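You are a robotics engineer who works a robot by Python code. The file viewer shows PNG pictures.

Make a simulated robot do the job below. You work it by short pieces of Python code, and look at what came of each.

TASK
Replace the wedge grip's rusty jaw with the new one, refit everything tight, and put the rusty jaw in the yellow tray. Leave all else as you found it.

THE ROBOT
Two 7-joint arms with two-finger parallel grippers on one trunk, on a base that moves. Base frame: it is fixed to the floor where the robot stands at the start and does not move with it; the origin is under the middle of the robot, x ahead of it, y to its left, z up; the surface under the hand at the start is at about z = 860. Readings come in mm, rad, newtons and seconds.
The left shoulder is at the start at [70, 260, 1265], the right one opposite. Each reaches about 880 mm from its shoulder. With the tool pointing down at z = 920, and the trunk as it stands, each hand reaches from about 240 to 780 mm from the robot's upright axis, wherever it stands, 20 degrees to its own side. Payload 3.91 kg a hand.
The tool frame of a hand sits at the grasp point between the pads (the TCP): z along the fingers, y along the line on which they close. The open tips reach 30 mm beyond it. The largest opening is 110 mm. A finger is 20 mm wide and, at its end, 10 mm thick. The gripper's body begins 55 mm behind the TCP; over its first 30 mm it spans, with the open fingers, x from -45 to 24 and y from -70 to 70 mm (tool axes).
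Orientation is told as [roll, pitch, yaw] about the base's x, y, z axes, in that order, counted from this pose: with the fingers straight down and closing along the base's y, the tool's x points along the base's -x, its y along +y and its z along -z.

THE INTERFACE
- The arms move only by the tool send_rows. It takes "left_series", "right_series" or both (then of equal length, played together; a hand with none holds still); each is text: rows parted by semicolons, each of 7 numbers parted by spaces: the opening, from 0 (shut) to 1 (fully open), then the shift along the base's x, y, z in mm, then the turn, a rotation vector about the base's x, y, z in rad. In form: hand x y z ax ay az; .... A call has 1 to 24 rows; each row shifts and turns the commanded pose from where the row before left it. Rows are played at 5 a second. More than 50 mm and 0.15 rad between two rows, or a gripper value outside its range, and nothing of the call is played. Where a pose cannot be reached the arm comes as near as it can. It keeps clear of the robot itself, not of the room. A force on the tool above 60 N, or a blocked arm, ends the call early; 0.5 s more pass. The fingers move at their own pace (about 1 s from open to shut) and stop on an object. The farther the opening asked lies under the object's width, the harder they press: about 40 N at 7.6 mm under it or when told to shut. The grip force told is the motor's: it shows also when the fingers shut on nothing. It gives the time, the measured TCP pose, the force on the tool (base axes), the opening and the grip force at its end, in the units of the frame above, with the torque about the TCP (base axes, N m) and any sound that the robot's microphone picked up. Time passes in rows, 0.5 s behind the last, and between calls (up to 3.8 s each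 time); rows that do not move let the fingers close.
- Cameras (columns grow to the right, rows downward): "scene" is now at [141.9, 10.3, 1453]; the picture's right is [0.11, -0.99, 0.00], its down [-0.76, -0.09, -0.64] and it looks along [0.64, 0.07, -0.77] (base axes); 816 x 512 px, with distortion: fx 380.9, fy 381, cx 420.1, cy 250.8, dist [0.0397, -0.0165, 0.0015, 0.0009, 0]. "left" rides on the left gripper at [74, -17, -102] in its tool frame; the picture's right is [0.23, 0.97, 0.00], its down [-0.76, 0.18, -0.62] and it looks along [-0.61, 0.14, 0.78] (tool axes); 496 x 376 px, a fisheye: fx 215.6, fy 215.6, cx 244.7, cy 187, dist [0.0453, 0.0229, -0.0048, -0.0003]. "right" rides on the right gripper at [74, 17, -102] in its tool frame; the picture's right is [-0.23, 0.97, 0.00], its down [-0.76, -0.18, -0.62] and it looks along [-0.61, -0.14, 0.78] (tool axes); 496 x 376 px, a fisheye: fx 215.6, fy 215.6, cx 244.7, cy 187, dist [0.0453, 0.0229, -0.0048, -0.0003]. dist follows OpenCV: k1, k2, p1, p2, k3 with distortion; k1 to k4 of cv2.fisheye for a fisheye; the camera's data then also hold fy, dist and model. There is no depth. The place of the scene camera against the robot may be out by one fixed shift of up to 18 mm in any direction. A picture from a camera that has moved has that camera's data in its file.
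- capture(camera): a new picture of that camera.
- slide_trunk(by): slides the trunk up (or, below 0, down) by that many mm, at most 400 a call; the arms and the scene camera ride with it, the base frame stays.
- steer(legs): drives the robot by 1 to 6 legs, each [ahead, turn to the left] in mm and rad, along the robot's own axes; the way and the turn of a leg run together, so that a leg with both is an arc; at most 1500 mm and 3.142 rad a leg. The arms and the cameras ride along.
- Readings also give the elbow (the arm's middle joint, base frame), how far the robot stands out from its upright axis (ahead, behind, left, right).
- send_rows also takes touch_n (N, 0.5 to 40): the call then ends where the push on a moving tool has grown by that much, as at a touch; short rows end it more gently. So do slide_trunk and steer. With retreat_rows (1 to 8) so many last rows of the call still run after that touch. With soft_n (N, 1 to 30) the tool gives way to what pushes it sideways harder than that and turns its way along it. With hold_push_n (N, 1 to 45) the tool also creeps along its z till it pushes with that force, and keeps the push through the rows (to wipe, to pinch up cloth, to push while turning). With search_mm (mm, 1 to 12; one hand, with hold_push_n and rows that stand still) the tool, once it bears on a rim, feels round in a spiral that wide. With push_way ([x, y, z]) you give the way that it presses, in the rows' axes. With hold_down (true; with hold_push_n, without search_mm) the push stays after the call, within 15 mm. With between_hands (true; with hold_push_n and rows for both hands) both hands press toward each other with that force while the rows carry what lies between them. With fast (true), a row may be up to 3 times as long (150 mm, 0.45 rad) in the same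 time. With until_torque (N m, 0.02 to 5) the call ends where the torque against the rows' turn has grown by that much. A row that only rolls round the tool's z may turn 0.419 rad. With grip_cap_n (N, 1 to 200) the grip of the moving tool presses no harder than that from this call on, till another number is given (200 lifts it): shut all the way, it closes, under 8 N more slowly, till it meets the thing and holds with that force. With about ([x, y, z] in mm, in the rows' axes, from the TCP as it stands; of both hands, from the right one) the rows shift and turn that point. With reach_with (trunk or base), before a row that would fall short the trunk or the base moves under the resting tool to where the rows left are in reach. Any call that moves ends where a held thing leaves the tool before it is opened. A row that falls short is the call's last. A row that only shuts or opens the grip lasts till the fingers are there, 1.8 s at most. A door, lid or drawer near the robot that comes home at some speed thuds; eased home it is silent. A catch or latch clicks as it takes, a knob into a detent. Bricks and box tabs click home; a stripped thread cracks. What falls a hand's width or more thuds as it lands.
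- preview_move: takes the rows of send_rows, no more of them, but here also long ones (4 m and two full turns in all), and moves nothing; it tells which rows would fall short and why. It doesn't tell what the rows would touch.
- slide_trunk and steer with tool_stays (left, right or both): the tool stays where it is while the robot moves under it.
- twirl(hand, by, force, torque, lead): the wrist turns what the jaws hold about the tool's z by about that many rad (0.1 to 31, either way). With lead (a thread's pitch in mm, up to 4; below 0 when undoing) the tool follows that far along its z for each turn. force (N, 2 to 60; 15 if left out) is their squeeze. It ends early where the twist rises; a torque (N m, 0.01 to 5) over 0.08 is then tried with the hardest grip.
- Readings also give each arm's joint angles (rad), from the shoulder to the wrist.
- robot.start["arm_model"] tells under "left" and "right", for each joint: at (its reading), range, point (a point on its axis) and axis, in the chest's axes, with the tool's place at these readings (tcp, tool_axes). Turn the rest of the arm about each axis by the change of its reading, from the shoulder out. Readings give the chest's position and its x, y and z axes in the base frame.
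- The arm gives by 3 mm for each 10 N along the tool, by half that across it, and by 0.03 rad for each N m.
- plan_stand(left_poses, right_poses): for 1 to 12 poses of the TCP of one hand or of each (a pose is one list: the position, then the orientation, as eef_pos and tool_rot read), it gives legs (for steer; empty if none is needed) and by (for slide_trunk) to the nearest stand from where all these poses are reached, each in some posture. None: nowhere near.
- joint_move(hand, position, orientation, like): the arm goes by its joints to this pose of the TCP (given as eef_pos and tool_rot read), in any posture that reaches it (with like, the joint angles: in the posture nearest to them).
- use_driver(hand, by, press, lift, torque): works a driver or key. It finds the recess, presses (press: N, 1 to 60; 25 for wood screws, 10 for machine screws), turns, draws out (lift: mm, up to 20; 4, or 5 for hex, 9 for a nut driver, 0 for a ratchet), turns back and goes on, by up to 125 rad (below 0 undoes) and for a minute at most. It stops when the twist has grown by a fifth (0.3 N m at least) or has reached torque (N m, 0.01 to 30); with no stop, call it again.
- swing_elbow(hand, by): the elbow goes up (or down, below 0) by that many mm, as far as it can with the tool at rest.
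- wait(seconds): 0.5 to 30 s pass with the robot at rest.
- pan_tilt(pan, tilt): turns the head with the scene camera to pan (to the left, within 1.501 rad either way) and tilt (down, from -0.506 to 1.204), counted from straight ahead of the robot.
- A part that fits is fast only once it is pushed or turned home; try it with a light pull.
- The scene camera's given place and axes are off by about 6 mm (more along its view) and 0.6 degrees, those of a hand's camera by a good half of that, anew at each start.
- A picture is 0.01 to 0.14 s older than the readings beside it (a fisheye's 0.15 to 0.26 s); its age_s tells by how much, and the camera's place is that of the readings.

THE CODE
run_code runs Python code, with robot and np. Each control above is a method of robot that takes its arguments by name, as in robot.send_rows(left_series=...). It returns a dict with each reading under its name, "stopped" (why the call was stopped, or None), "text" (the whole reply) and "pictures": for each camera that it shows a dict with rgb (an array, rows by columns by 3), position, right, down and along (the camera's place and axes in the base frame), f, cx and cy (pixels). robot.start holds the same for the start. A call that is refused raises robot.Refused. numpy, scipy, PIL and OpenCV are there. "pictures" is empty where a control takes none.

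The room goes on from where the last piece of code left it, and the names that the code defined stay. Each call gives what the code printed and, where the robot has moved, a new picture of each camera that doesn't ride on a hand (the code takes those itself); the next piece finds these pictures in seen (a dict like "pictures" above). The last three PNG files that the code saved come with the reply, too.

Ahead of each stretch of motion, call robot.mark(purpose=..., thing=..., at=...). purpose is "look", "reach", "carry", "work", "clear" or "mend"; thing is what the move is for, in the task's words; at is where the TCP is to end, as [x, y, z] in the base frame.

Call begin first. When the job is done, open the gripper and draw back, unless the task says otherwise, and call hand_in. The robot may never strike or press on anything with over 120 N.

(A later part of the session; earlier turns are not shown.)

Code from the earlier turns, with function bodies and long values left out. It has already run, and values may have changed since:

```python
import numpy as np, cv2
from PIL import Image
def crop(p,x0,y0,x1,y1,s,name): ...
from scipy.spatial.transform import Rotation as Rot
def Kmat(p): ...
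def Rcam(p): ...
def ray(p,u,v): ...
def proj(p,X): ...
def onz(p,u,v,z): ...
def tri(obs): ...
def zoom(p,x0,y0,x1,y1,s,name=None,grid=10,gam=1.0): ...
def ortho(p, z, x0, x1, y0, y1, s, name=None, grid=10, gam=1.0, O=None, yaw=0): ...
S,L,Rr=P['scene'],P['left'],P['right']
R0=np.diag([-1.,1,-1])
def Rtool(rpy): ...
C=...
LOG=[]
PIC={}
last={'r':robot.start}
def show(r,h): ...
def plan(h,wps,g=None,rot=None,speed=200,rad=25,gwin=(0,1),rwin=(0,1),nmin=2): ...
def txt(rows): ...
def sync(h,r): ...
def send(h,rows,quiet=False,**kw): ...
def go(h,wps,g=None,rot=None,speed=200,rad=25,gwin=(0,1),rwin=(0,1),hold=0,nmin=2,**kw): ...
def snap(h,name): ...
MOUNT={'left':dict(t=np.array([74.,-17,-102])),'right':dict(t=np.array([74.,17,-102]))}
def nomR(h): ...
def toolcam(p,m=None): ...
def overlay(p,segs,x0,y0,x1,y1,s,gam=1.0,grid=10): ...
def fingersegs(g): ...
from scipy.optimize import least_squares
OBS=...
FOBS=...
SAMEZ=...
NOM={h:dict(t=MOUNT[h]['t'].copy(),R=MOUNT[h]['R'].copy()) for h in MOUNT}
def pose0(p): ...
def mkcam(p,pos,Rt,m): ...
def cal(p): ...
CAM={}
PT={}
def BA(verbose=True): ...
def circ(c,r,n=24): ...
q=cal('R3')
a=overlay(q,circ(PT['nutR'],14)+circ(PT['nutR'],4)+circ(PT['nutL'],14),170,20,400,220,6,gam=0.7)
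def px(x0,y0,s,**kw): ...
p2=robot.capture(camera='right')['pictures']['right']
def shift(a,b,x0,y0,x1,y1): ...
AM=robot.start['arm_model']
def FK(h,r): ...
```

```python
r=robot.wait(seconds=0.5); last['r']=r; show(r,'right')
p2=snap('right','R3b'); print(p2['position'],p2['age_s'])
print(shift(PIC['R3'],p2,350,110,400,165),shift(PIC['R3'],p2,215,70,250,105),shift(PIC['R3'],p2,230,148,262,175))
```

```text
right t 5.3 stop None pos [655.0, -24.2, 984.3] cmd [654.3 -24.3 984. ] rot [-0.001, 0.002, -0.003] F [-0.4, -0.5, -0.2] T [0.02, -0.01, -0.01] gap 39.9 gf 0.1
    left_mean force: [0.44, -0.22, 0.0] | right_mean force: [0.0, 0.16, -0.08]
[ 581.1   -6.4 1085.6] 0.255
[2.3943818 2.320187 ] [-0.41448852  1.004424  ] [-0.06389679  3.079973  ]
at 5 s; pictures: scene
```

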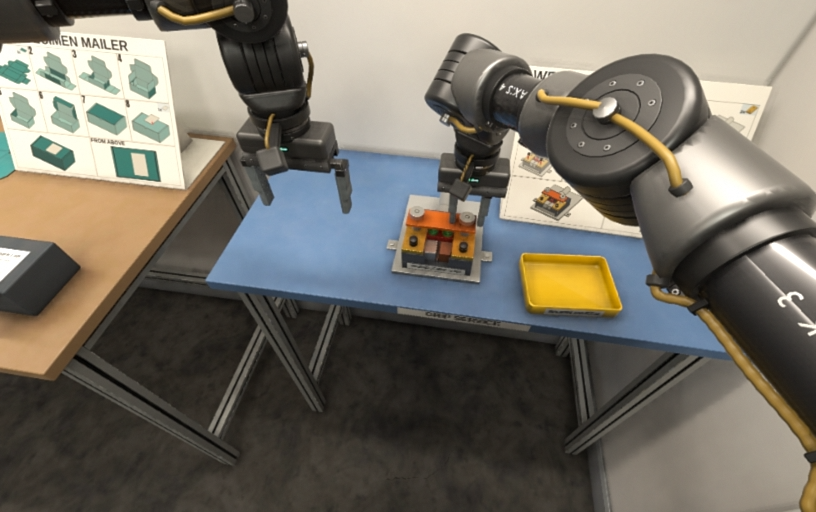

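```python
def track(ref,new,keys=None,half=7,camnew=None):
    a=cal(ref); b=camnew or cal(PIC[new]); out={}
    for k in (keys or OBS[ref]):
        if k not in PT or k not in OBS[ref]: continue
        X=onz(a,*OBS[ref][k],PT[k][2]); s=2.5
        u=proj(b,X)[0]
        if not(12<u[0]<484 and 12<u[1]<364): continue
        A=ortho(a,X[2],X[0]-half,X[0]+half,X[1]-half,X[1]+half,s,grid=0).astype(np.float32)
        m=5; B=ortho(b,X[2],X[0]-half-m,X[0]+half+m,X[1]-half-m,X[1]+half+m,s,grid=0).astype(np.float32)
        cc=cv2.matchTemplate(B,A,cv2.TM_CCOEFF_NORMED); i,j=np.unravel_index(cc.argmax(),cc.shape)
        if cc.max()<0.88 or i in(0,cc.shape[0]-1) or j in (0,cc.shape[1]-1): continue
        di=0.5*(cc[i-1,j]-cc[i+1,j])/(cc[i-1,j]-2*cc[i,j]+cc[i+1,j]); dj=0.5*(cc[i,j-1]-cc[i,j+1])/(cc[i,j-1]-2*cc[i,j]+cc[i,j+1])
        out[k]=tuple(proj(b,X+[m-(i+di)/s,m-(j+dj)/s,0])[0])
    return out
OBS['R3b']=track('R3','R3b'); print(len(OBS['R3b']))
LAG={'R1':np.array([-.23,-.96,.14])*2.5,'R2':np.array([-.2,-.16,1.])*2.5,'R3':np.array([0,0,1.])*2.5}
import inspect
def pose0(p):
    pos=0.6*p['cmd']+0.4*p['eef']+p.get('lag',0)
    rv=0.5*p['cr'].as_rotvec()+0.5*Rot.from_euler('xyz',p['rot']).as_rotvec()
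    return pos,Rot.from_rotvec(rv).as_matrix()@R0
for n in LAG: PIC[n]['lag']=LAG[n]; PIC[n]['sig']=1.2
PIC['R1']['gap']=81.5; PIC['R2']['gap']=51.5
PRI={}
def BA(verbose=True,only=None):
    pics=list(OBS); names=sorted({k for o in OBS.values() for k in o if sum(k in oo for oo in OBS.values())>1})
    X0=[PT[k] if k in PT else tri([(cal(n),*OBS[n][k]) for n in pics if k in OBS[n]])[0] for k in names]
    x0=np.r_[np.zeros(12),0,0,9.5,30,np.zeros(6*len(pics)),np.ravel(X0)]
    P0_={n:pose0(PIC[n]) for n in pics}
    def unpack(x):
        M={h:dict(t=NOM[h]['t']+x[6*i:6*i+3],R=NOM[h]['R']@Rot.from_rotvec(x[6*i+3:6*i+6]).as_matrix()) for i,h in enumerate(['left','right'])}
        cams={}; D=x[16:16+6*len(pics)].reshape(-1,6); RM=Rot.from_rotvec(D[:,3:]).as_matrix()
        for j,n in enumerate(pics):
            pos,Rt=P0_[n]
            cams[n]=mkcam(PIC[n],pos+D[j,:3],RM[j]@Rt,M[PIC[n]['hand']])
        return M,cams,dict(zip(names,x[16+6*len(pics):].reshape(-1,3)))
    def res(x,parts=False):
        M,cams,X=unpack(x); R_=[]; info={}
        for n in pics:
            ks=[k for k in OBS[n] if k in X]
            e=proj(cams[n],[X[k] for k in ks])-np.array([OBS[n][k] for k in ks]); R_.append(e.ravel()/0.4)
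            if parts: info[n]=dict(zip(ks,np.round(e,1).tolist()))
        fe=[]
        for n,s,nf,u,v in FOBS:
            p=PIC[n]; h=p['hand']; ga=x[12] if h=='left' else x[13]
            e=proj(toolcam(p,M[h]),[nf*x[14],s*(p['gap']+ga)/2,x[15]])[0]-[u,v]; R_.append(e/0.5); fe.append(np.round(e,1).tolist())
        info['f']=fe
        for i in range(2): R_+= [x[6*i:6*i+3]/2.0,x[6*i+3:6*i+6]/0.005]
        R_+=[x[12:14]/1.5,[(x[14]-9.7)/0.6,(x[15]-30)/0.5]]
        for j,n in enumerate(pics): R_+=[x[16+6*j:19+6*j]/PIC[n].get('sig',0.5),x[19+6*j:22+6*j]/0.002]
        for g in SAMEZ:
            z=np.array([X[k][2] for k in g if k in X])
            if len(z)>1: R_.append((z-z.mean())/0.3)
        for (k,ax),(v,sg) in PRI.items():
            if k in X: R_.append([(X[k][ax]-v)/sg])
        return info if parts else np.concatenate(R_)
    s=least_squares(res,x0,x_scale='jac',loss='soft_l1',f_scale=2,max_nfev=25)
    M,cams,X=unpack(s.x); MOUNT.update(M); CAM.update(cams); PT.update(X)
    if verbose:
        print('cost',s.cost,len(s.fun)); print('L',np.round(s.x[:3],2),np.round(s.x[3:6],4),'R',np.round(s.x[6:9],2),np.round(s.x[9:12],4),np.round(s.x[12:16],2))
        for j,n in enumerate(pics): print(n,np.round(s.x[16+6*j:19+6*j],2),np.round(s.x[19+6*j:22+6*j],4))
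        cov=np.linalg.inv(s.jac.T@s.jac); sd=np.sqrt(np.diag(cov))[16+6*len(pics):].reshape(-1,3)
        for k,e in zip(names,sd):
            if only is None or k in only: print(k,np.round(X[k],1),np.round(e,1))
        inf=res(s.x,True)
        for n in pics:
            bad={k:v for k,v in inf[n].items() if max(map(abs,v))>0.9}
            if bad: print(n,bad)
        print(inf['f'])
BA()
a=overlay(toolcam(PIC['R3b']),fingersegs(39.9)+circ([0,0,18.5],14),170,120,330,220,8,gam=0.6); Image.fromarray(a).save('a.png')
a=overlay(toolcam(PIC['R0']),fingersegs(110),130,115,370,220,6,gam=0.6); Image.fromarray(a).save('b.png')
```

```text
19
cost 38.00993111161537 305
L [ 1.55  0.29 -1.4 ] [-0.0021 -0.0011 -0.0004] R [-1.64 -0.97  2.83] [-0.0011 -0.0006 -0.0055] [ 1.41  0.13  9.37 29.94]
R2 [ 0.19 -0.43 -1.2 ] [-0.0007  0.0011  0.0003]
R1 [0.61 1.1  0.02] [-0.0001  0.     -0.0002]
R0 [ 0.25 -0.04 -0.02] [ 0.0007 -0.0005 -0.0011]
L0 [-0.08  0.05  0.15] [-0.0004  0.0002  0.0001]
R3 [-0.34 -0.23  1.09] [ 0.0005 -0.0001 -0.0001]
R3b [-0.24 -0.08 -0.12] [-0.     -0.0004 -0.0003]
bFL [805.5 103.6 867.6] [1.5 0.8 1.6]
bFR [802.9 -66.9 867.6] [1.6 0.7 1.6]
bNL [586.4 107.  867.5] [0.9 0.6 1.6]
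bNR [583.9 -62.9 867.5] [0.9 0.5 1.6]
capL [613.7  68.1 934.6] [0.8 0.5 1.4]
capR [611.8 -24.1 934.7] [0.8 0.4 1.4]
hFR [714.1 -45.4 913.7] [1.6 0.6 2.3]
nutL [655.6  67.2 965.8] [0.9 0.6 1.5]
nutR [654.2 -25.  965.9] [0.9 0.4 1.4]
oFR [674.8 -43.2 950.3] [0.9 0.5 1.4]
oNL [635.2  85.7 950.2] [0.9 0.6 1.4]
oNR [633.  -42.4 950.3] [0.8 0.4 1.4]
sNi [605.1  25.6 911.3] [0.8 0.5 1.6]
sNo [605.5  45.7 911.3] [0.8 0.5 1.6]
tabL [655.4 119.2 863.5] [1.1 0.7 1.7]
tabR [652.6 -76.1 863.5] [1.  0.6 1.7]
yLi [597.5  48.3 920.8] [0.8 0.5 1.4]
yLo [598.1  88.6 920.8] [0.8 0.5 1.4]
yRi [596.6  -3.8 920.9] [0.8 0.4 1.4]
yRo [596.5 -43.8 920.8] [0.8 0.4 1.4]
[[0.2, 0.3], [0.3, 0.1], [-0.0, -0.1], [-0.2, 0.2], [-0.2, -0.1], [0.1, -0.1], [-0.2, -0.4], [0.2, -0.1], [-0.1, 0.1], [0.2, -0.2], [-0.3, 0.2]]
at 5 s; pictures: a.png, b.png
```

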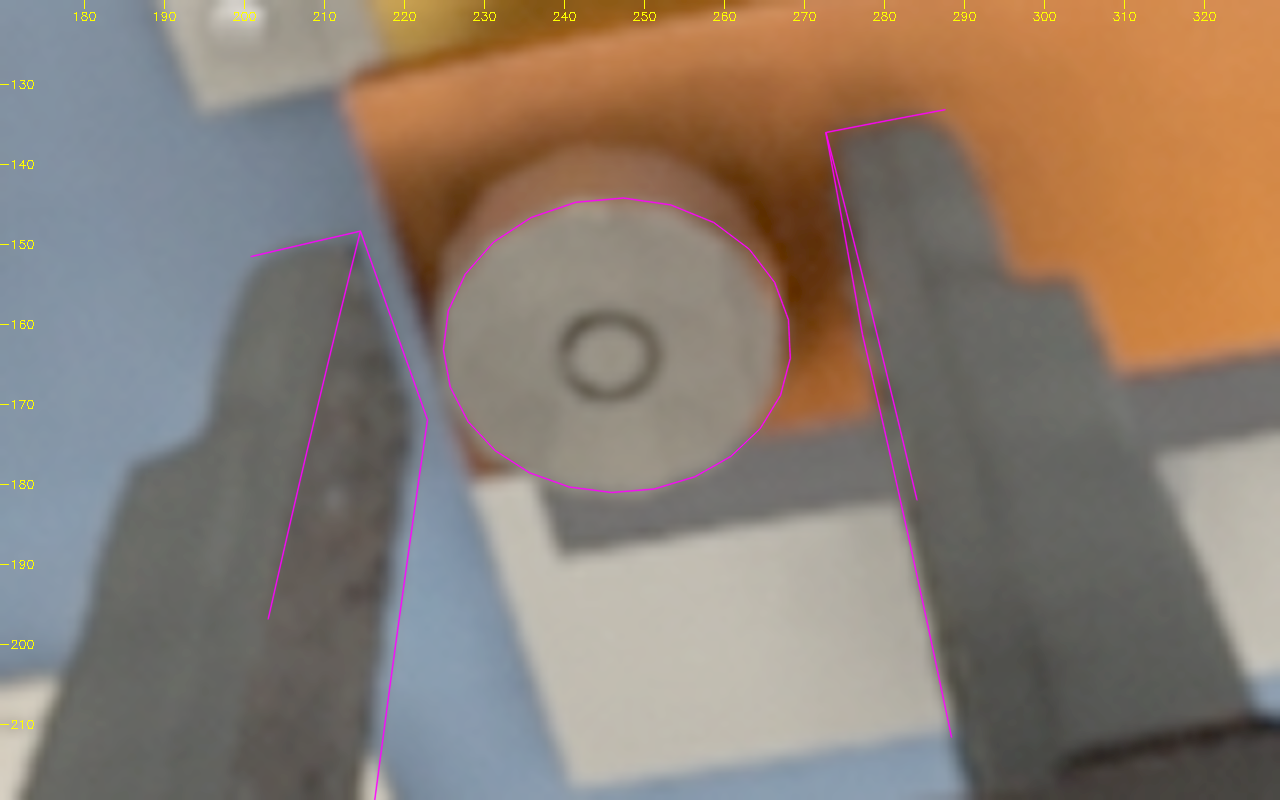

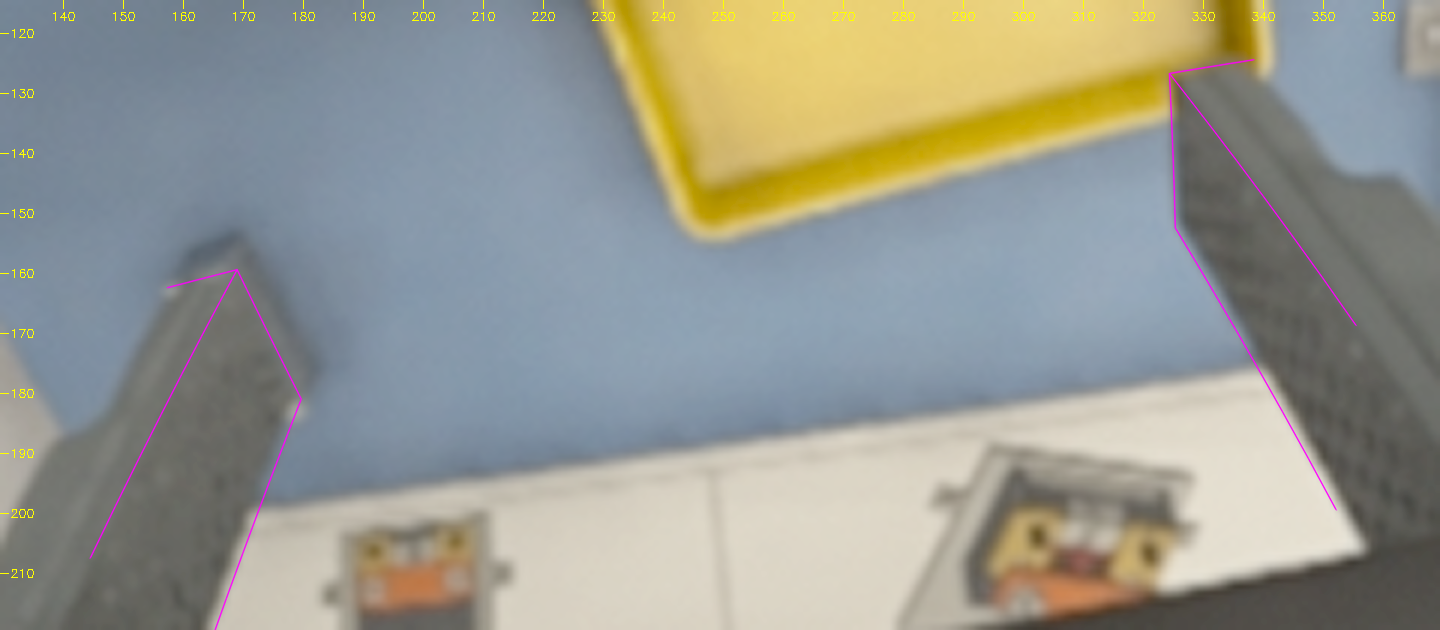

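```python
robot.mark(purpose='work',thing='unscrew the right thumb nut',at=[654.2,-24.8,984])
r=send('right',[np.r_[30/110,-0.1,-0.5,0,0,0,0],np.r_[0,np.zeros(6)],np.r_[0,np.zeros(6)],np.r_[0,np.zeros(6)]])
r=send('right',[np.r_[0,0,0,0,0,0,0.03],np.r_[0,0,0,0,0,0,0.03]])
p=snap('right','R4'); zoom(p,170,90,330,220,7,'a.png',gam=0.7)
```

```text
right t 6.8 stop None pos [653.9, -24.7, 983.2] cmd [654.2 -24.8 984. ] rot [0.001, 0.002, -0.003] F [0.8, 2.4, 0.5] T [0.06, 0.0, 0.03] gap 26.9 gf 40.1
    left_mean force: [-0.03, 0.07, 0.01] | right_mean force: [-0.1, 1.33, 0.6] | right joints allow a turn about the tool's z of: [0.698, -5.934]
right t 7.7 stop None pos [653.9, -24.7, 983.2] cmd [654.2 -24.8 984. ] rot [0.001, 0.002, 0.06] F [2.0, 0.6, 0.3] T [-0.08, -0.02, -0.12] gap 26.9 gf 39.9
    right joints allow a turn about the tool's z of: [0.698, -5.76]
at 8 s; pictures: scene, a.png
```

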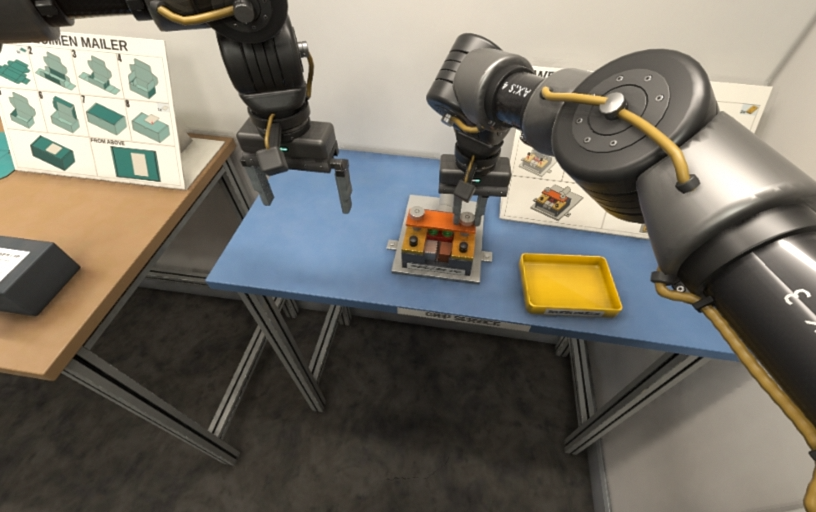

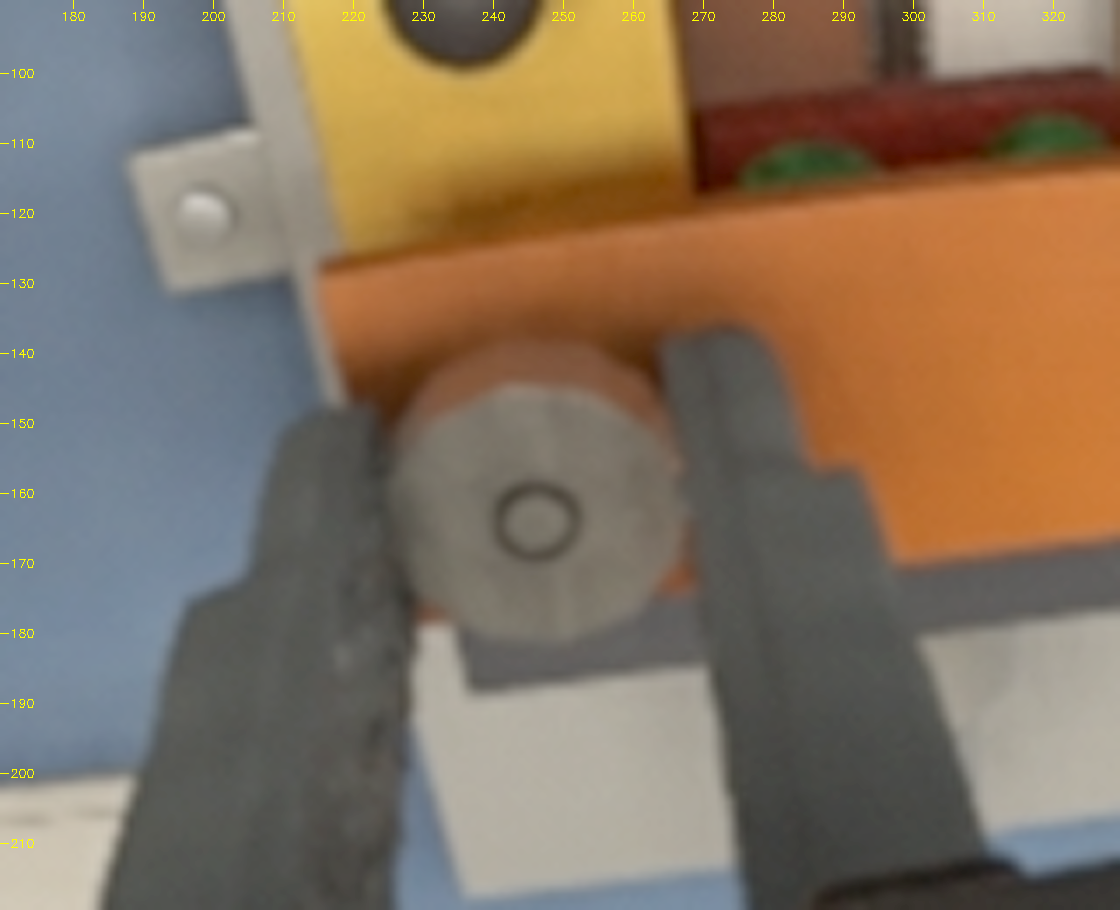

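```python
def twirl(h,**kw):
    r=robot.twirl(hand=h,**kw); last['r']=r
    C[h]['p']=np.array(r[h+'_eef_pos'],float); C[h]['r']=Rot.from_euler('xyz',r[h+'_tool_rot']); C[h]['g']=min(1,r[h+'_finger_gap']/110)
    LOG.append((h,C[h]['p'].copy(),r)); show(r,h); return r
r=twirl('right',by=-12.5,force=25,torque=0.6,lead=-1.25)
print(r['right_joint angles'])
p=snap('right','R5'); zoom(p,120,20,400,230,5,'a.png',gam=0.7)
```

```text
right t 64.9 stop None pos [653.0, -25.2, 986.6] cmd [653.  -25.2 986.6] rot [-0.001, 0.005, 3.052] F [0.4, 0.0, -0.8] T [0.0, -0.04, -0.01] gap 42.1 gf 0.0
    left_mean force: [0.12, 0.05, -0.15] | right_mean force: [-0.33, -0.1, -0.02] | fingers rolled: -12.497 | strokes: 5
[1.66, -0.293, -2.267, 0.546, -1.22, 0.649, -0.552]
at 65 s; pictures: scene, a.png
```

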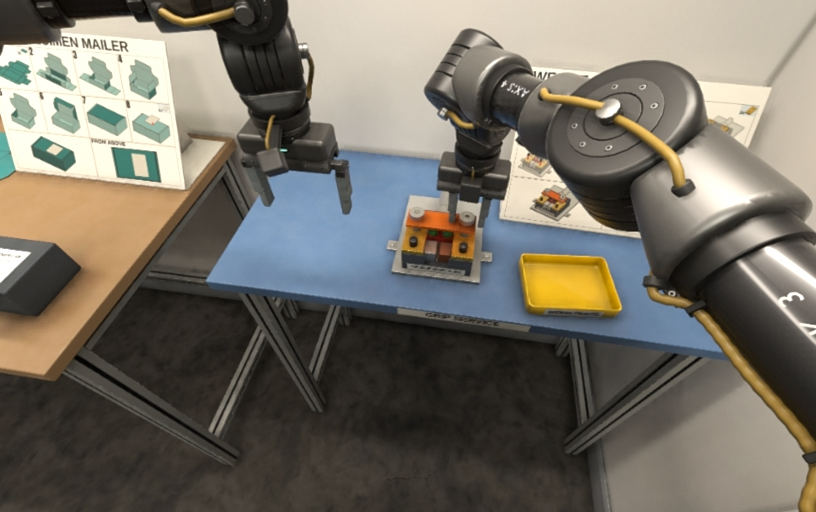

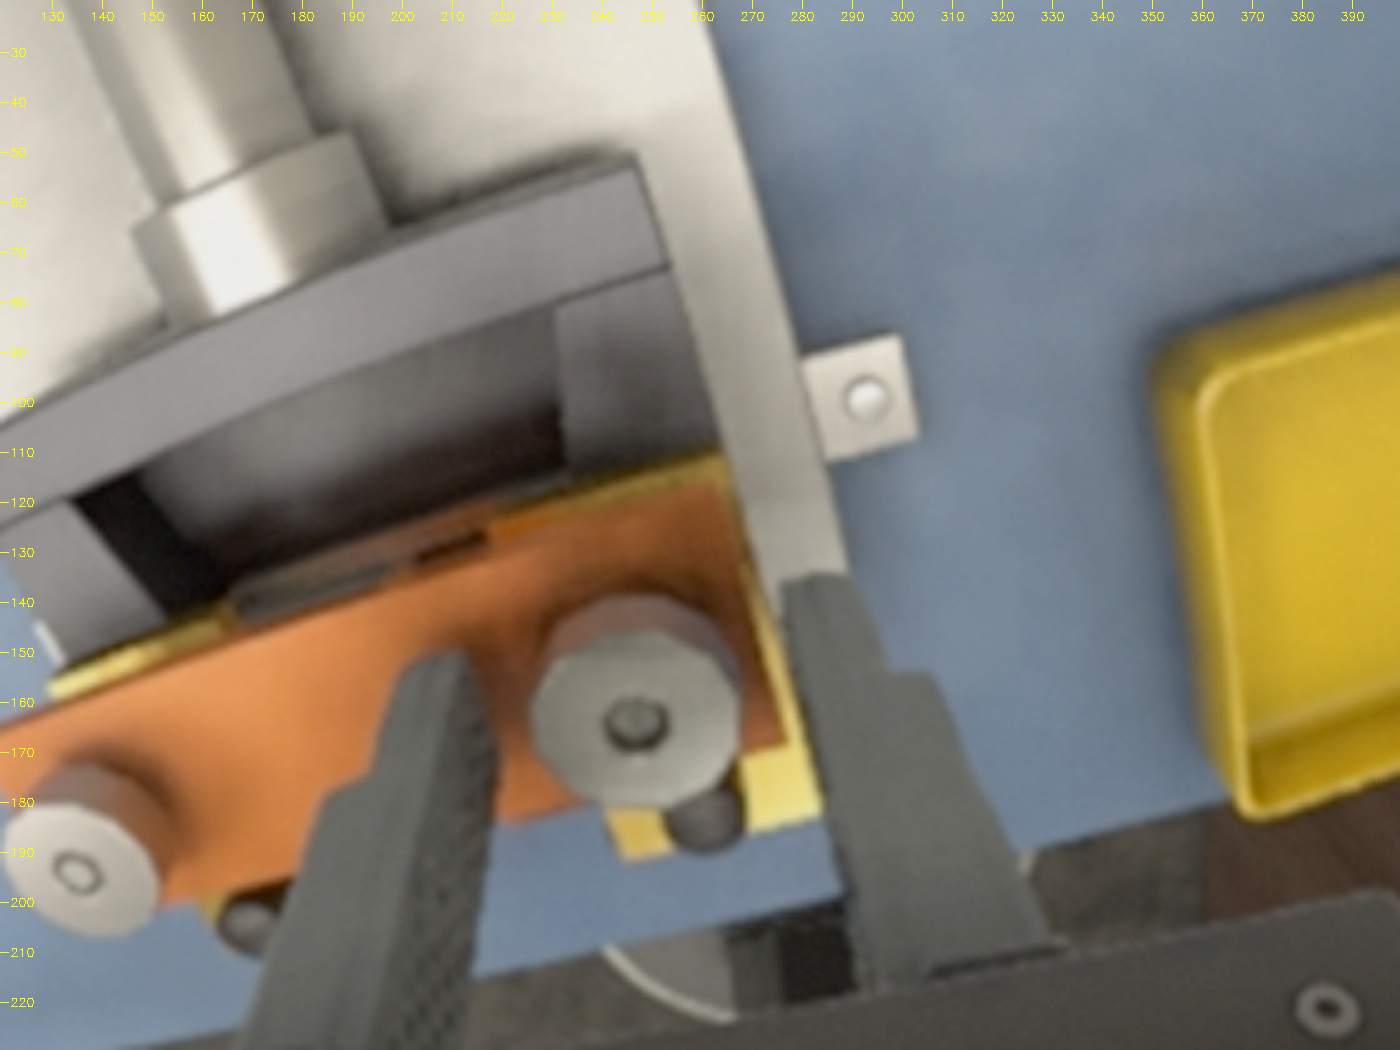

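```python
OBS['R5']=px(120,20,5,nutL=(78,872),tabR=(868,397),capR=(704,817),yRo=(822,812),yRi=(625,862),oNR=(787,742),oFR=(716,478),hFR=(636,165))
PIC['R5']['sig']=0.8
BA(only=['nutR','nutL','capR','capL','yRo','oNR','tabR','hFR'])
```

```text
cost 44.66633157256729 327
L [ 1.66  0.28 -1.74] [-0.0024 -0.0018 -0.0004] R [-1.5  -0.78  2.4 ] [-0.0019 -0.0014 -0.0059] [ 1.67  0.36  9.39 29.97]
R2 [ 0.15 -0.42 -1.22] [-0.0009  0.0009  0.0006]
R1 [0.57 1.13 0.16] [-0.0001 -0.     -0.0003]
R0 [ 0.23 -0.01  0.1 ] [ 0.0013 -0.0004 -0.0011]
L0 [-0.07 -0.04  0.18] [-0.0006  0.0003  0.0002]
R3 [-0.4  -0.25  1.08] [ 0.0004 -0.0003  0.0001]
R3b [-0.3  -0.1  -0.13] [-0.0001 -0.0005 -0.    ]
R5 [ 0.22  0.21 -0.43] [ 0.0003 -0.0006 -0.0008]
capL [613.4  68.  935.2] [0.5 0.5 1. ]
capR [611.5 -24.1 935.2] [0.5 0.4 1. ]
hFR [714.4 -45.5 913.3] [0.6 0.4 1.1]
nutL [655.2  66.9 966.4] [0.5 0.5 0.9]
nutR [653.8 -24.9 966.4] [0.5 0.4 1. ]
oNR [632.7 -42.4 950.5] [0.5 0.4 0.9]
tabR [652.5 -76.2 863.3] [0.5 0.5 1.2]
yRo [596.1 -43.8 921.7] [0.5 0.4 1. ]
[[0.2, 0.3], [0.3, 0.1], [0.0, -0.1], [-0.1, 0.2], [-0.1, -0.1], [0.1, -0.1], [-0.2, -0.3], [0.2, -0.1], [-0.1, 0.1], [0.2, -0.2], [-0.3, 0.2]]
at 65 s; pictures: none, as the robot has not moved
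```

```python
r=twirl('right',by=-31,force=20,lead=-1.25)
print(r['right_joint angles'])
p=snap('right','R6'); zoom(p,120,20,400,230,5,'a.png',gam=0.7)
```

```text
right t 136.5 stop it has come off its thread and is still held pos [653.8, -24.6, 994.0] cmd [653.8 -24.6 994. ] rot [-0.003, 0.001, -0.788] F [0.4, -0.7, -0.1] T [0.0, 0.03, -0.01] gap 27.1 gf 17.5
    fingers rolled: -15.01 | strokes: 6 | stopped: it has come off its thread and is still held
[1.81, -0.274, -2.573, 0.857, -0.757, 0.822, -2.552]
at 137 s; pictures: scene, a.png
```

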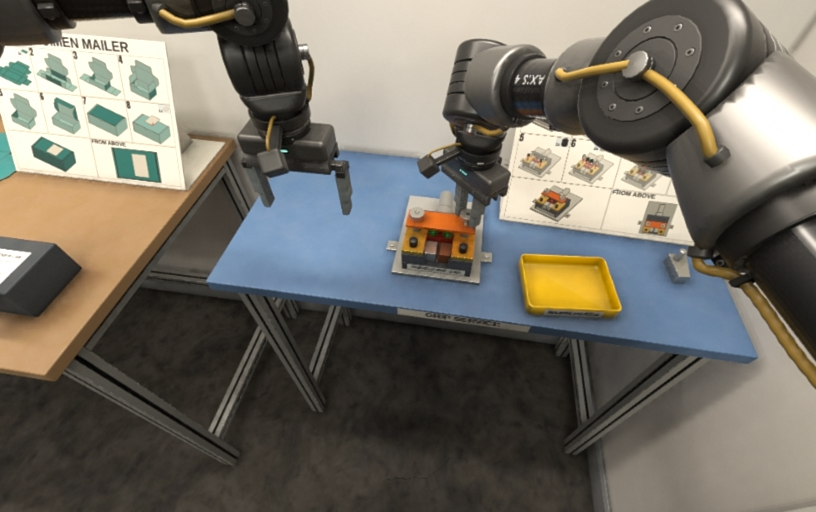

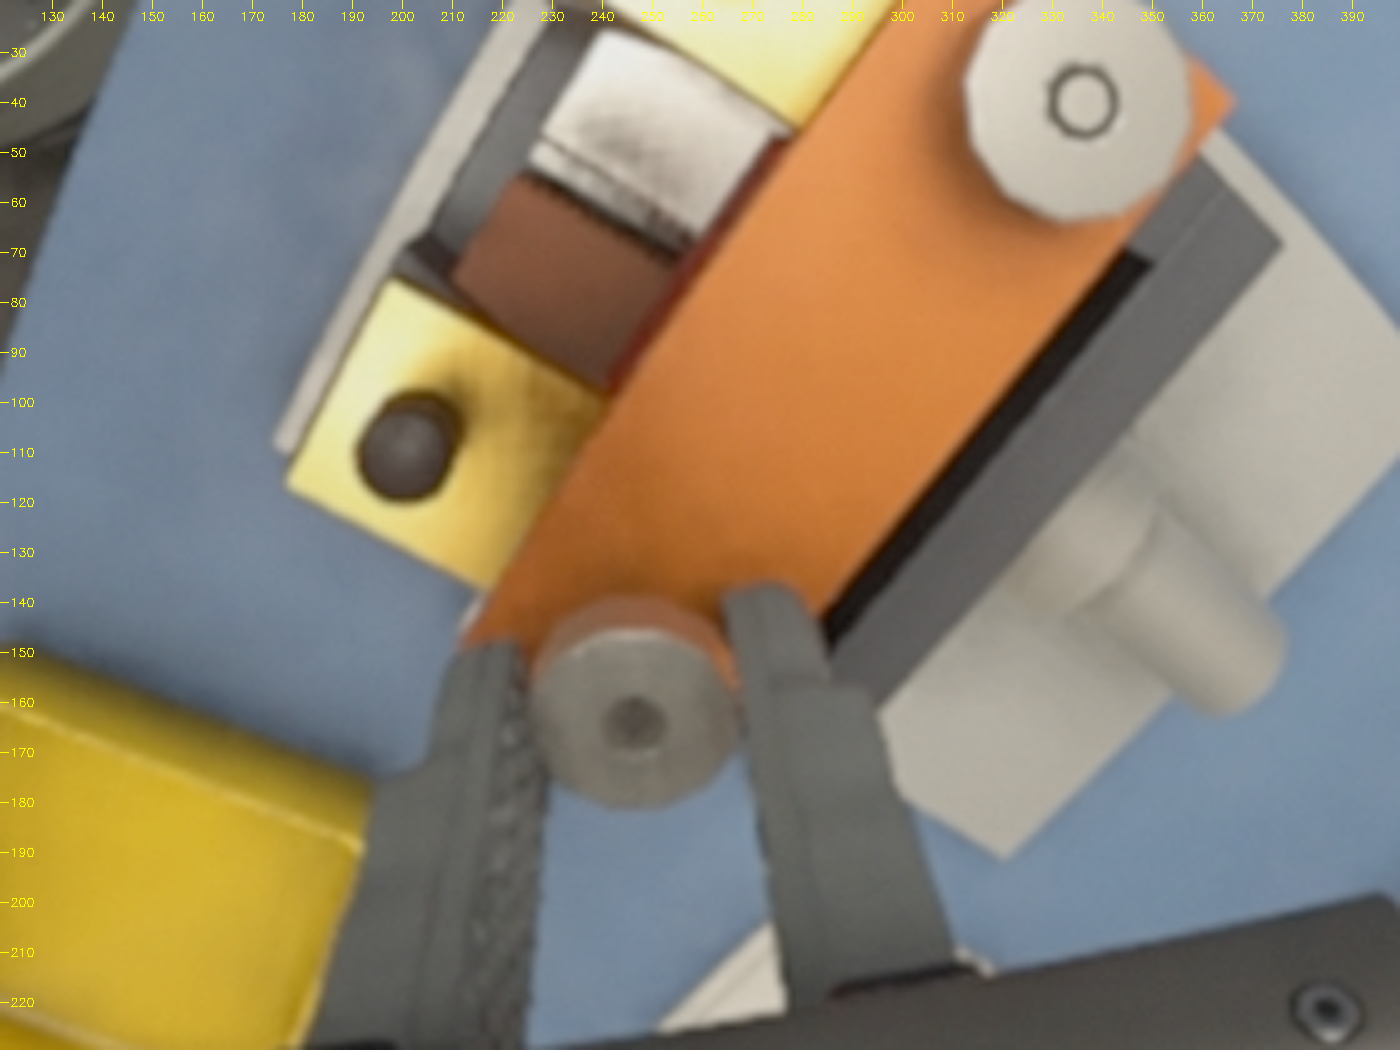

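```python
q=toolcam(PIC['R6'])
for z in (17,17.6,18): print(z,np.round(onz(q,246.5,163.7,z),1))
for z in (17.6,28,30,32,34): print(z,proj(q,[13.8,0,z]))
L0c=cal('L0'); R0c=cal('R0'); R1c=cal('R1'); R2c=cal('R2')
print('plac TL',tri([(S,528,64.5),(L0c,37.5,308.7)]))
print('plac BL',tri([(S,500,217),(L0c,78,169),(R1c,264,182)]))
OBS['R6']=px(120,20,5,nutL=(1083,101),capR=(403,458),yRo=(286,487),yRi=(389,275),bFR=(1003,860),hFR=(878,712),sNo=(607,27),sNi=(541,131))
PIC['R6']['sig']=0.8
BA(only=['nutR','nutL','capR'])
a=ortho(cal('R1'),861,470,800,-560,-40,2.2,grid=20); b=ortho(cal('R0'),861,470,800,-560,-40,2.2,grid=20)
Image.fromarray(np.vstack([a,b])).save('a.png')
print(tri([(cal('R1'),221,131),(cal('R0'),341,126),(S,520.5,254)]), tri([(cal('R1'),136,164),(cal('R0'),247,153.5)]))
print('jaw peg',tri([(cal('R1'),80.7,196),(S,684,249)]))
```

```text
17 [ 0.9  0.1 17. ]
17.6 [ 0.5  0.1 17.6]
18 [ 0.2  0.  18. ]
17.6 [[241.44981025 145.75289844]]
28 [[241.68685654 138.39736981]]
30 [[241.72926154 137.09128797]]
32 [[241.77071547 135.81730474]]
34 [[241.81124733 134.5743216 ]]
plac TL (array([ 909.98243401, -109.82022997, 1119.97325907]), [array([-0.7, -2.7]), array([-0.4, -2.5])])
plac BL (array([ 760.76830368, -100.29183844,  859.6131307 ]), [array([ 1.2, -3.4]), array([ 1.2, -1.6]), array([-0.2, -2.1])])
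cost 134.8811103356931 349
L [ 1.6   0.23 -1.78] [-0.0021 -0.0022 -0.0002] R [-1.55 -0.96  2.47] [-0.001  -0.0015 -0.0055] [ 1.68  0.31  9.39 29.97]
R2 [ 0.17 -0.36 -1.33] [-0.0008  0.0013  0.0007]
R1 [ 0.62  1.16 -0.04] [-0.0001  0.0002 -0.0002]
R0 [ 0.24 -0.02  0.04] [ 0.0008 -0.0003 -0.0012]
L0 [-0.06 -0.01  0.2 ] [-0.0005  0.0003  0.0002]
R3 [-0.4  -0.16  0.96] [0.0005 0.0001 0.0003]
R3b [-0.3  -0.01 -0.23] [ 0.0001 -0.0001  0.0001]
R5 [ 0.44  0.28 -0.23] [ 0.0006 -0.0007  0.    ]
R6 [-0.31 -0.42  0.37] [-0.0008 -0.0015 -0.0012]
capR [611.5 -24.1 935.2] [0.4 0.4 0.9]
nutL [655.1  67.  966.4] [0.5 0.5 0.9]
nutR [653.8 -24.9 966.3] [0.5 0.4 1. ]
R6 {'hFR': [-8.3, 9.5]}
[[0.2, 0.3], [0.3, 0.1], [0.1, -0.1], [-0.1, 0.2], [-0.1, -0.0], [0.1, -0.1], [-0.2, -0.3], [0.2, -0.1], [-0.1, 0.1], [0.2, -0.2], [-0.3, 0.2]]
(array([ 647.16916008, -136.48923963,  872.05031721]), [array([ 3.6, -3.3]), array([-2.5, -1.4]), array([ 1.6, -3.3])]) (array([ 662.53886733, -291.83953114,  883.77126237]), [array([-0. , -0.2]), array([0. , 0.2])])
jaw peg (array([ 685.6831646 , -447.56937428,  885.64589829]), [array([ 1.3, -4.3]), array([ 2.7, -4. ])])
at 137 s; pictures: a.png
```

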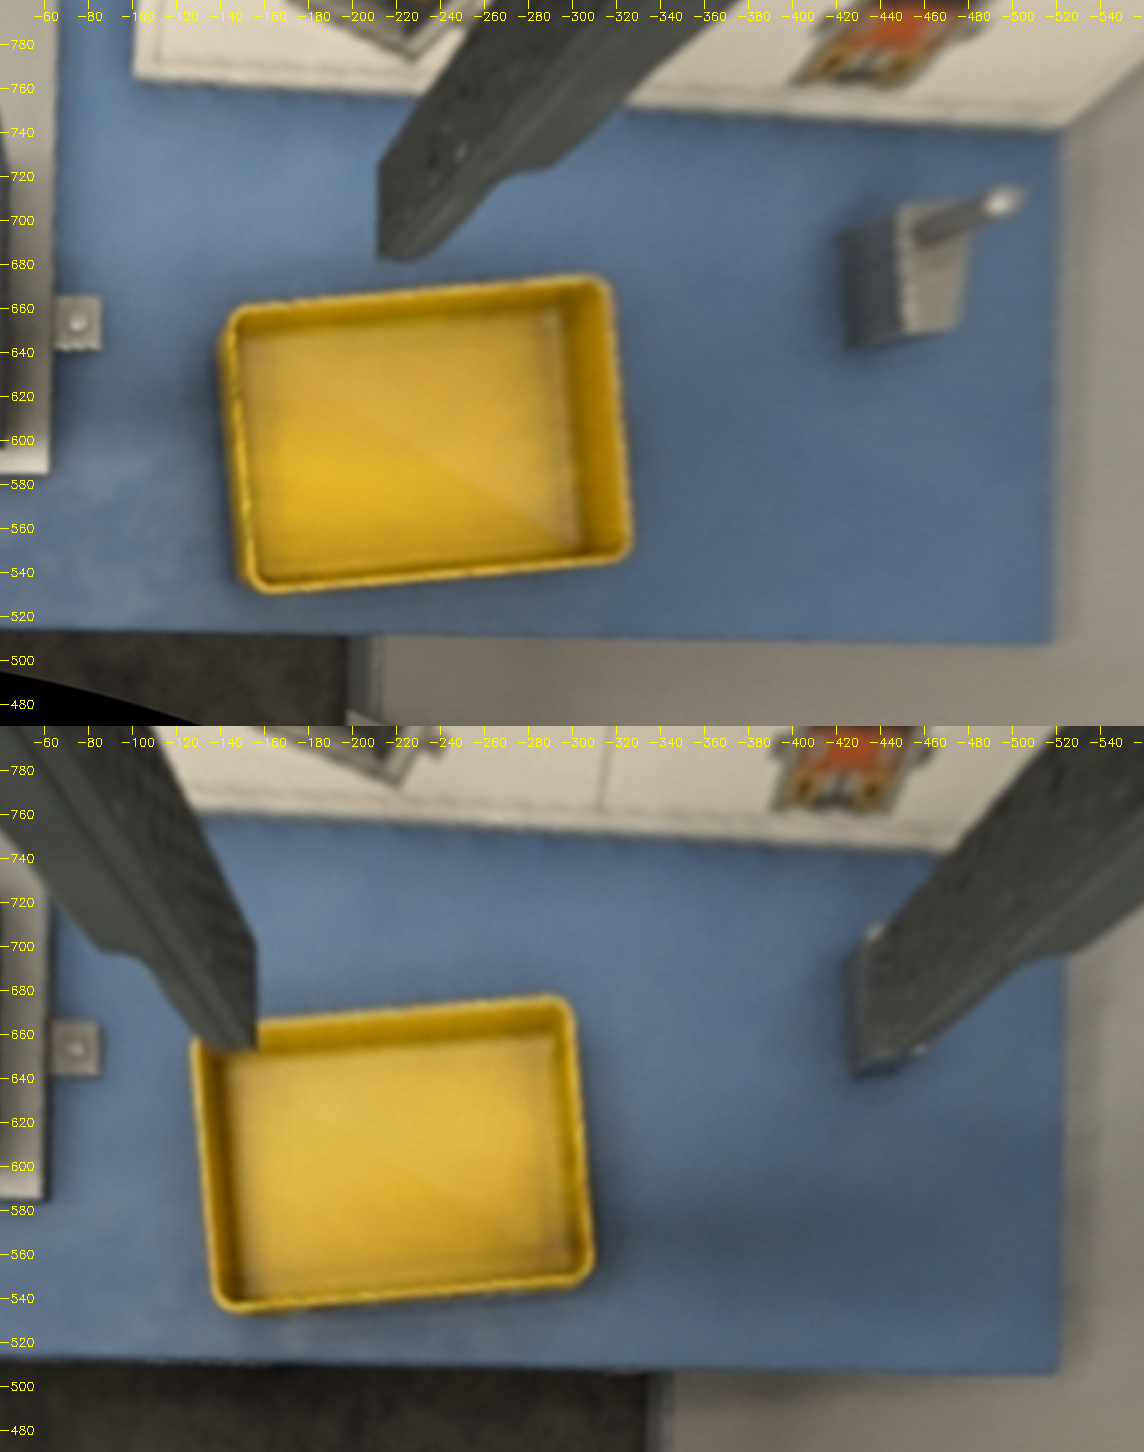

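```python
OBS['R6'].update(px(120,20,5,hFR=(900,795)))
BA(verbose=False); print({k:np.round(PT[k],1) for k in ['nutR','nutL','hFR','capR','capL']})
C['right']['g']=0
for tgt in ([690,-345,893],[700,-290,893],[700,-140,893]):
    d=np.array(tgt)-C['right']['p']
    rr=robot.preview_move(right_series=f"0 0 0 40 0 0 0; 0 {d[0]/2} {d[1]/2} 0 0 0 -2.75; 0 {d[0]/2} {d[1]/2} -20 0 0 -2.745; 0 0 0 {d[2]-20} 0 0 0")
    print(tgt,rr['text'],[k for k in rr])
```

```text
{'nutR': array([653.8, -24.9, 966.4]), 'nutL': array([655.1,  66.9, 966.4]), 'hFR': array([714.6, -45.5, 913.5]), 'capR': array([611.6, -24.1, 935.2]), 'capL': array([613.4,  68. , 935.1])}
[690, -345, 893] every row is in reach ['stopped', 'text', 'every row is in reach', 'pictures']
[700, -290, 893] every row is in reach ['stopped', 'text', 'every row is in reach', 'pictures']
[700, -140, 893] right hand would fall short: row 4 (row 4: joint 3 at its end (1 is at the shoulder); short by 51.0 mm and 0.0 rad; another posture of the arm reaches the last pose; with reach_with the robot looks for a place from which the rows are in reach) ['stopped', 'text', 'right hand would fall short', 'pictures']
at 137 s; pictures: scene
```

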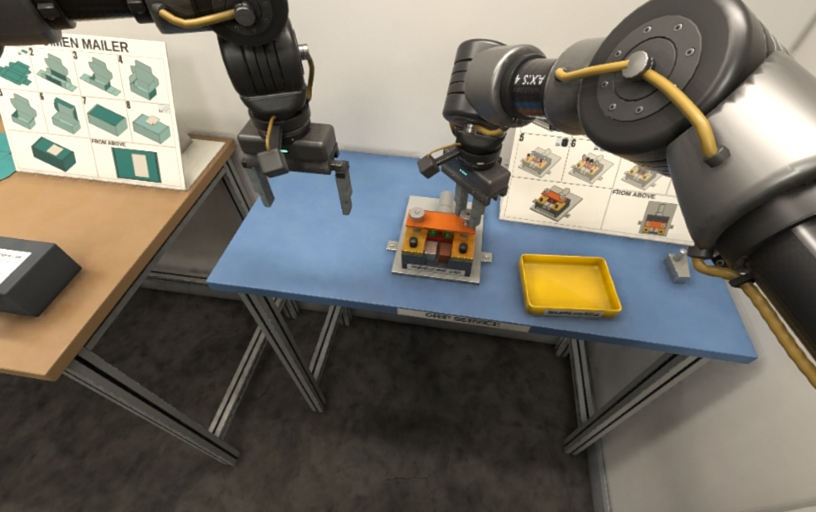

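```python
from scipy.optimize import minimize
def rotm(a,t):
    K=np.array([[0,-a[2],a[1]],[a[2],0,-a[0]],[-a[1],a[0],0]]); return np.eye(3)+np.sin(t)*K+(1-np.cos(t))*K@K
def fkq(h,q):
    m=AM[h]; p=np.array([m['tcp'],m['point'][3]],float); A=np.array(m['tool_axes'],float).T
    for j in range(6,-1,-1):
        a=np.array(m['axis'][j]); Rj=rotm(a/np.linalg.norm(a),q[j]-m['at'][j]); o=np.array(m['point'][j])
        p[0]=o+Rj@(p[0]-o); A=Rj@A
        if j<3: p[1]=o+Rj@(p[1]-o)
    return p[0],A,p[1]
def bestik(h,P_,yaw,cz,base=(0,0),q0=None):
    m=AM[h]; rg=np.array(m['range']); T=np.array(P_,float)-[base[0],base[1],cz]; Rt=Rtool([0,0,yaw])
    def eq(x):
        p,A,e=fkq(h,x[:7]); E=A@Rt.T; return np.r_[(p-T)/300,E[2,1]-E[1,2],E[0,2]-E[2,0],E[1,0]-E[0,1]]
    x0=np.r_[m['at'] if q0 is None else q0,0]; x0[6]+= yaw*(1 if h=='left' else -1)
    s=minimize(lambda x:-x[7],x0,method='SLSQP',constraints=[{'type':'eq','fun':eq},{'type':'ineq','fun':lambda x:np.r_[x[:6]-rg[:6,0]-x[7],rg[:6,1]-x[:6]-x[7]]}])
    ok=np.abs(eq(s.x)).max()<1e-3
    return (round(s.x[7],2) if ok else None),np.round(s.x[:7],2),np.round(fkq(h,s.x[:7])[2]+[base[0],base[1],cz])
print(last['r']['chest position'],last['r']['right_elbow'],last['r']['stands out'])
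for cz in (1265,1200,1140):
    print('cz',cz)
    for T in ([654,-25,984],[650,5,935],[700,-140,893],[690,-345,893],[680,-440,900],[600,-220,920]):
        print('  R',T,*bestik('right',T,0,cz))
    for T in ([655,67,984],[654,21,975],[650,230,893]):
        print('  L',T,*bestik('left',T,0,cz))
```

```text
[0.5, -0.6, 1270.3] [426.4, -140.6, 1331.4] [711.0, 284.0, 481.0, 330.0]
cz 1265
  R [654, -25, 984] 0.13 [ 1.74 -0.27 -2.44  0.74 -0.98  0.76  2.74] [ 428. -139. 1303.]
  R [650, 5, 935] 0.02 [ 1.6  -0.39 -2.55  0.53 -0.94  0.82  2.76] [ 414. -102. 1248.]
  R [700, -140, 893] -0.15 [ 1.48 -0.19 -2.71  0.39 -0.8   0.92  2.61] [ 435. -175. 1203.]
  R [690, -345, 893] 0.16 [ 1.47  0.16 -2.4   0.37 -1.07  0.72  2.01] [ 443. -299. 1204.]
  R [680, -440, 900] 0.0 [ 1.48  0.28 -2.56  0.36 -0.94  0.87  1.99] [ 434. -350. 1205.]
  R [600, -220, 920] 0.41 [ 1.69  0.33 -2.16  1.35 -1.06  0.22  2.61] [ 436. -358. 1290.]
  L [655, 67, 984] 0.25 [ 1.72 -0.15 -2.24  0.78 -1.15  0.58  2.57] [ 439.  181. 1300.]
  L [654, 21, 975] 0.11 [ 1.72 -0.29 -2.45  0.71 -0.97  0.76  2.75] [ 427.  134. 1294.]
  L [650, 230, 893] 0.4 [ 1.58  0.22 -2.17  0.96 -1.07  0.34  2.4 ] [ 445.  317. 1251.]
cz 1200
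  R [654, -25, 984] 0.13 [ 1.87 -0.27 -2.43  0.78 -1.02  0.85  2.74] [ 421. -141. 1283.]
  R [650, 5, 935] 0.05 [ 1.77 -0.35 -2.51  0.7  -0.92  0.85  2.83] [ 417. -114. 1245.]
  R [700, -140, 893] 0.01 [ 1.6  -0.17 -2.56  0.45 -1.03  0.88  2.43] [ 440. -178. 1186.]
  R [690, -345, 893] 0.27 [ 1.62  0.23 -2.29  0.55 -1.19  0.62  1.99] [ 444. -324. 1198.]
  R [680, -440, 900] 0.1 [ 1.6   0.31 -2.47  0.41 -1.15  0.81  1.84] [ 437. -356. 1186.]
  R [600, -220, 920] 0.38 [ 1.83  0.34 -2.18  1.42 -1.08  0.32  2.66] [ 427. -361. 1277.]
  L [655, 67, 984] 0.25 [ 1.85 -0.15 -2.27  0.83 -1.17  0.69  2.59] [ 432.  181. 1283.]
  L [654, 21, 975] 0.12 [ 1.85 -0.28 -2.44  0.77 -1.    0.85  2.75] [ 421.  137. 1276.]
  L [650, 230, 893] 0.37 [ 1.72  0.24 -2.2   1.08 -1.1   0.4   2.46] [ 442.  327. 1239.]
cz 1140
  R [654, -25, 984] 0.11 [ 1.96 -0.29 -2.46  0.73 -1.1   0.97  2.67] [ 409. -131. 1252.]
  R [650, 5, 935] 0.06 [ 1.89 -0.35 -2.51  0.74 -0.95  0.94  2.82] [ 410. -115. 1225.]
  R [700, -140, 893] 0.04 [ 1.71 -0.16 -2.53  0.49 -1.12  0.91  2.38] [ 440. -181. 1168.]
  R [690, -345, 893] 0.23 [ 1.74  0.25 -2.34  0.64 -1.24  0.67  2.01] [ 440. -330. 1183.]
  R [680, -440, 900] 0.06 [ 1.71  0.31 -2.5   0.45 -1.24  0.85  1.8 ] [ 436. -357. 1167.]
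  R [600, -220, 920] 0.36 [ 1.96  0.33 -2.21  1.46 -1.11  0.42  2.68] [ 415. -360. 1262.]
  L [655, 67, 984] 0.23 [ 1.96 -0.17 -2.34  0.82 -1.19  0.84  2.58] [ 419.  172. 1260.]
  L [654, 21, 975] 0.1 [ 1.94 -0.3  -2.47  0.73 -1.07  0.97  2.69] [ 410.  129. 1247.]
  L [650, 230, 893] 0.33 [ 1.85  0.24 -2.23  1.13 -1.13  0.49  2.48] [ 434.  328. 1224.]
at 137 s; pictures: none, as the robot has not moved
```

```python
for base,cz in (((50,0),1230),((80,0),1265),((80,0),1220)):
    print(base,cz)
    for T in ([654,-25,984],[650,5,935],[700,-140,893],[700,-345,893],[680,-440,900],[680,-440,960],[600,-220,920]):
        print('  R',T,*bestik('right',T,0,cz,base))
    for T in ([655,67,984],[654,21,975],[650,230,893]):
        print('  L',T,*bestik('left',T,0,cz,base))
zoom(PIC['R1'],0,0,200,260,4,'a.png',gam=0.7)
for uv in [(150,40),(145,15),(140,15),(110,23),(60,26)]: print(uv,np.round(onz(cal('R1'),*uv,0)))
for uv in [(590,400),(605,500),(597,400),(612,500)]: print(uv,np.round(onz(S,*uv,0)))
```

```text
(50, 0) 1230
  R [654, -25, 984] 0.29 [ 1.82 -0.11 -2.1   1.1  -1.17  0.47  2.8 ] [ 485. -193. 1309.]
  R [650, 5, 935] 0.22 [ 1.68 -0.18 -2.02  0.93 -1.25  0.36  2.72] [ 486. -163. 1256.]
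  R [700, -140, 893] 0.37 [ 1.64  0.05 -2.19  0.94 -1.09  0.41  2.54] [ 499. -252. 1240.]
  R [700, -345, 893] 0.37 [ 1.65  0.42 -2.2   0.99 -1.1   0.38  2.21] [ 476. -390. 1242.]
  R [680, -440, 900] 0.35 [ 1.67  0.58 -2.21  0.98 -1.11  0.39  2.03] [ 450. -446. 1245.]
  R [680, -440, 960] 0.3 [ 1.81  0.58 -2.27  1.04 -1.17  0.45  2.05] [ 444. -449. 1288.]
  R [600, -220, 920] 0.41 [ 1.8   0.41 -2.16  1.65 -1.06  0.17  2.79] [ 471. -388. 1293.]
  L [655, 67, 984] 0.39 [ 1.87 -0.01 -2.18  1.23 -1.08  0.48  2.84] [ 486.  229. 1325.]
  L [654, 21, 975] 0.28 [ 1.8  -0.12 -2.09  1.07 -1.18  0.46  2.79] [ 486.  189. 1300.]
  L [650, 230, 893] 0.41 [ 1.7   0.35 -2.16  1.36 -1.06  0.23  2.6 ] [ 483.  366. 1262.]
(80, 0) 1265
  R [654, -25, 984] 0.34 [ 1.78 -0.06 -2.08  1.27 -1.13  0.35  2.93] [ 521. -210. 1330.]
  R [650, 5, 935] 0.27 [ 1.63 -0.13 -2.    1.11 -1.2   0.24  2.85] [ 521. -182. 1275.]
  R [700, -140, 893] 0.41 [ 1.6   0.11 -2.15  1.1  -1.05  0.28  2.63] [ 529. -275. 1259.]
  R [700, -345, 893] 0.41 [ 1.61  0.49 -2.16  1.14 -1.06  0.25  2.28] [ 496. -417. 1261.]
  R [680, -440, 900] 0.4 [ 1.62  0.66 -2.17  1.13 -1.07  0.27  2.1 ] [ 464. -473. 1265.]
  R [680, -440, 960] 0.34 [ 1.77  0.68 -2.22  1.22 -1.12  0.32  2.13] [ 457. -479. 1309.]
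  R [600, -220, 920] 0.42 [ 1.72  0.45 -2.15  1.74 -1.05  0.05  2.84] [ 501. -400. 1302.]
  L [655, 67, 984] 0.42 [ 1.83  0.03 -2.15  1.38 -1.05  0.35  2.94] [ 521.  245. 1344.]
  L [654, 21, 975] 0.33 [ 1.76 -0.07 -2.07  1.24 -1.14  0.34  2.91] [ 521.  206. 1320.]
  L [650, 230, 893] 0.43 [ 1.64  0.4  -2.14  1.47 -1.04  0.12  2.66] [ 509.  382. 1273.]
(80, 0) 1220
  R [654, -25, 984] 0.34 [ 1.88 -0.06 -2.09  1.3  -1.12  0.44  2.95] [ 512. -211. 1322.]
  R [650, 5, 935] 0.28 [ 1.74 -0.13 -2.02  1.18 -1.19  0.33  2.9 ] [ 519. -185. 1270.]
  R [700, -140, 893] 0.4 [ 1.7   0.12 -2.17  1.18 -1.07  0.33  2.68] [ 528. -281. 1252.]
  R [700, -345, 893] 0.38 [ 1.71  0.51 -2.19  1.22 -1.09  0.3   2.31] [ 492. -422. 1251.]
  R [680, -440, 900] 0.36 [ 1.74  0.68 -2.21  1.2  -1.11  0.31  2.13] [ 459. -478. 1253.]
  R [680, -440, 960] 0.3 [ 1.88  0.68 -2.27  1.25 -1.17  0.38  2.14] [ 451. -478. 1296.]
  R [600, -220, 920] 0.41 [ 1.83  0.45 -2.16  1.8  -1.06  0.13  2.88] [ 494. -401. 1295.]
  L [655, 67, 984] 0.41 [ 1.92  0.03 -2.15  1.41 -1.06  0.44  2.96] [ 511.  246. 1335.]
  L [654, 21, 975] 0.33 [ 1.86 -0.07 -2.08  1.28 -1.13  0.42  2.94] [ 514.  207. 1313.]
  L [650, 230, 893] 0.41 [ 1.75  0.4  -2.16  1.54 -1.06  0.18  2.7 ] [ 505.  385. 1266.]
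(150, 40) [ 392. -544.    0.]
(145, 15) [ 262. -525.    0.]
(140, 15) [ 251. -550.    0.]
(110, 23) [ 216. -724.    0.]
(60, 26) [   71. -1038.     0.]
(590, 400) [ 703. -560.    0.]
(605, 500) [ 392. -551.    0.]
(597, 400) [ 706. -586.    0.]
(612, 500) [ 394. -573.    0.]
at 137 s; pictures: a.png
```

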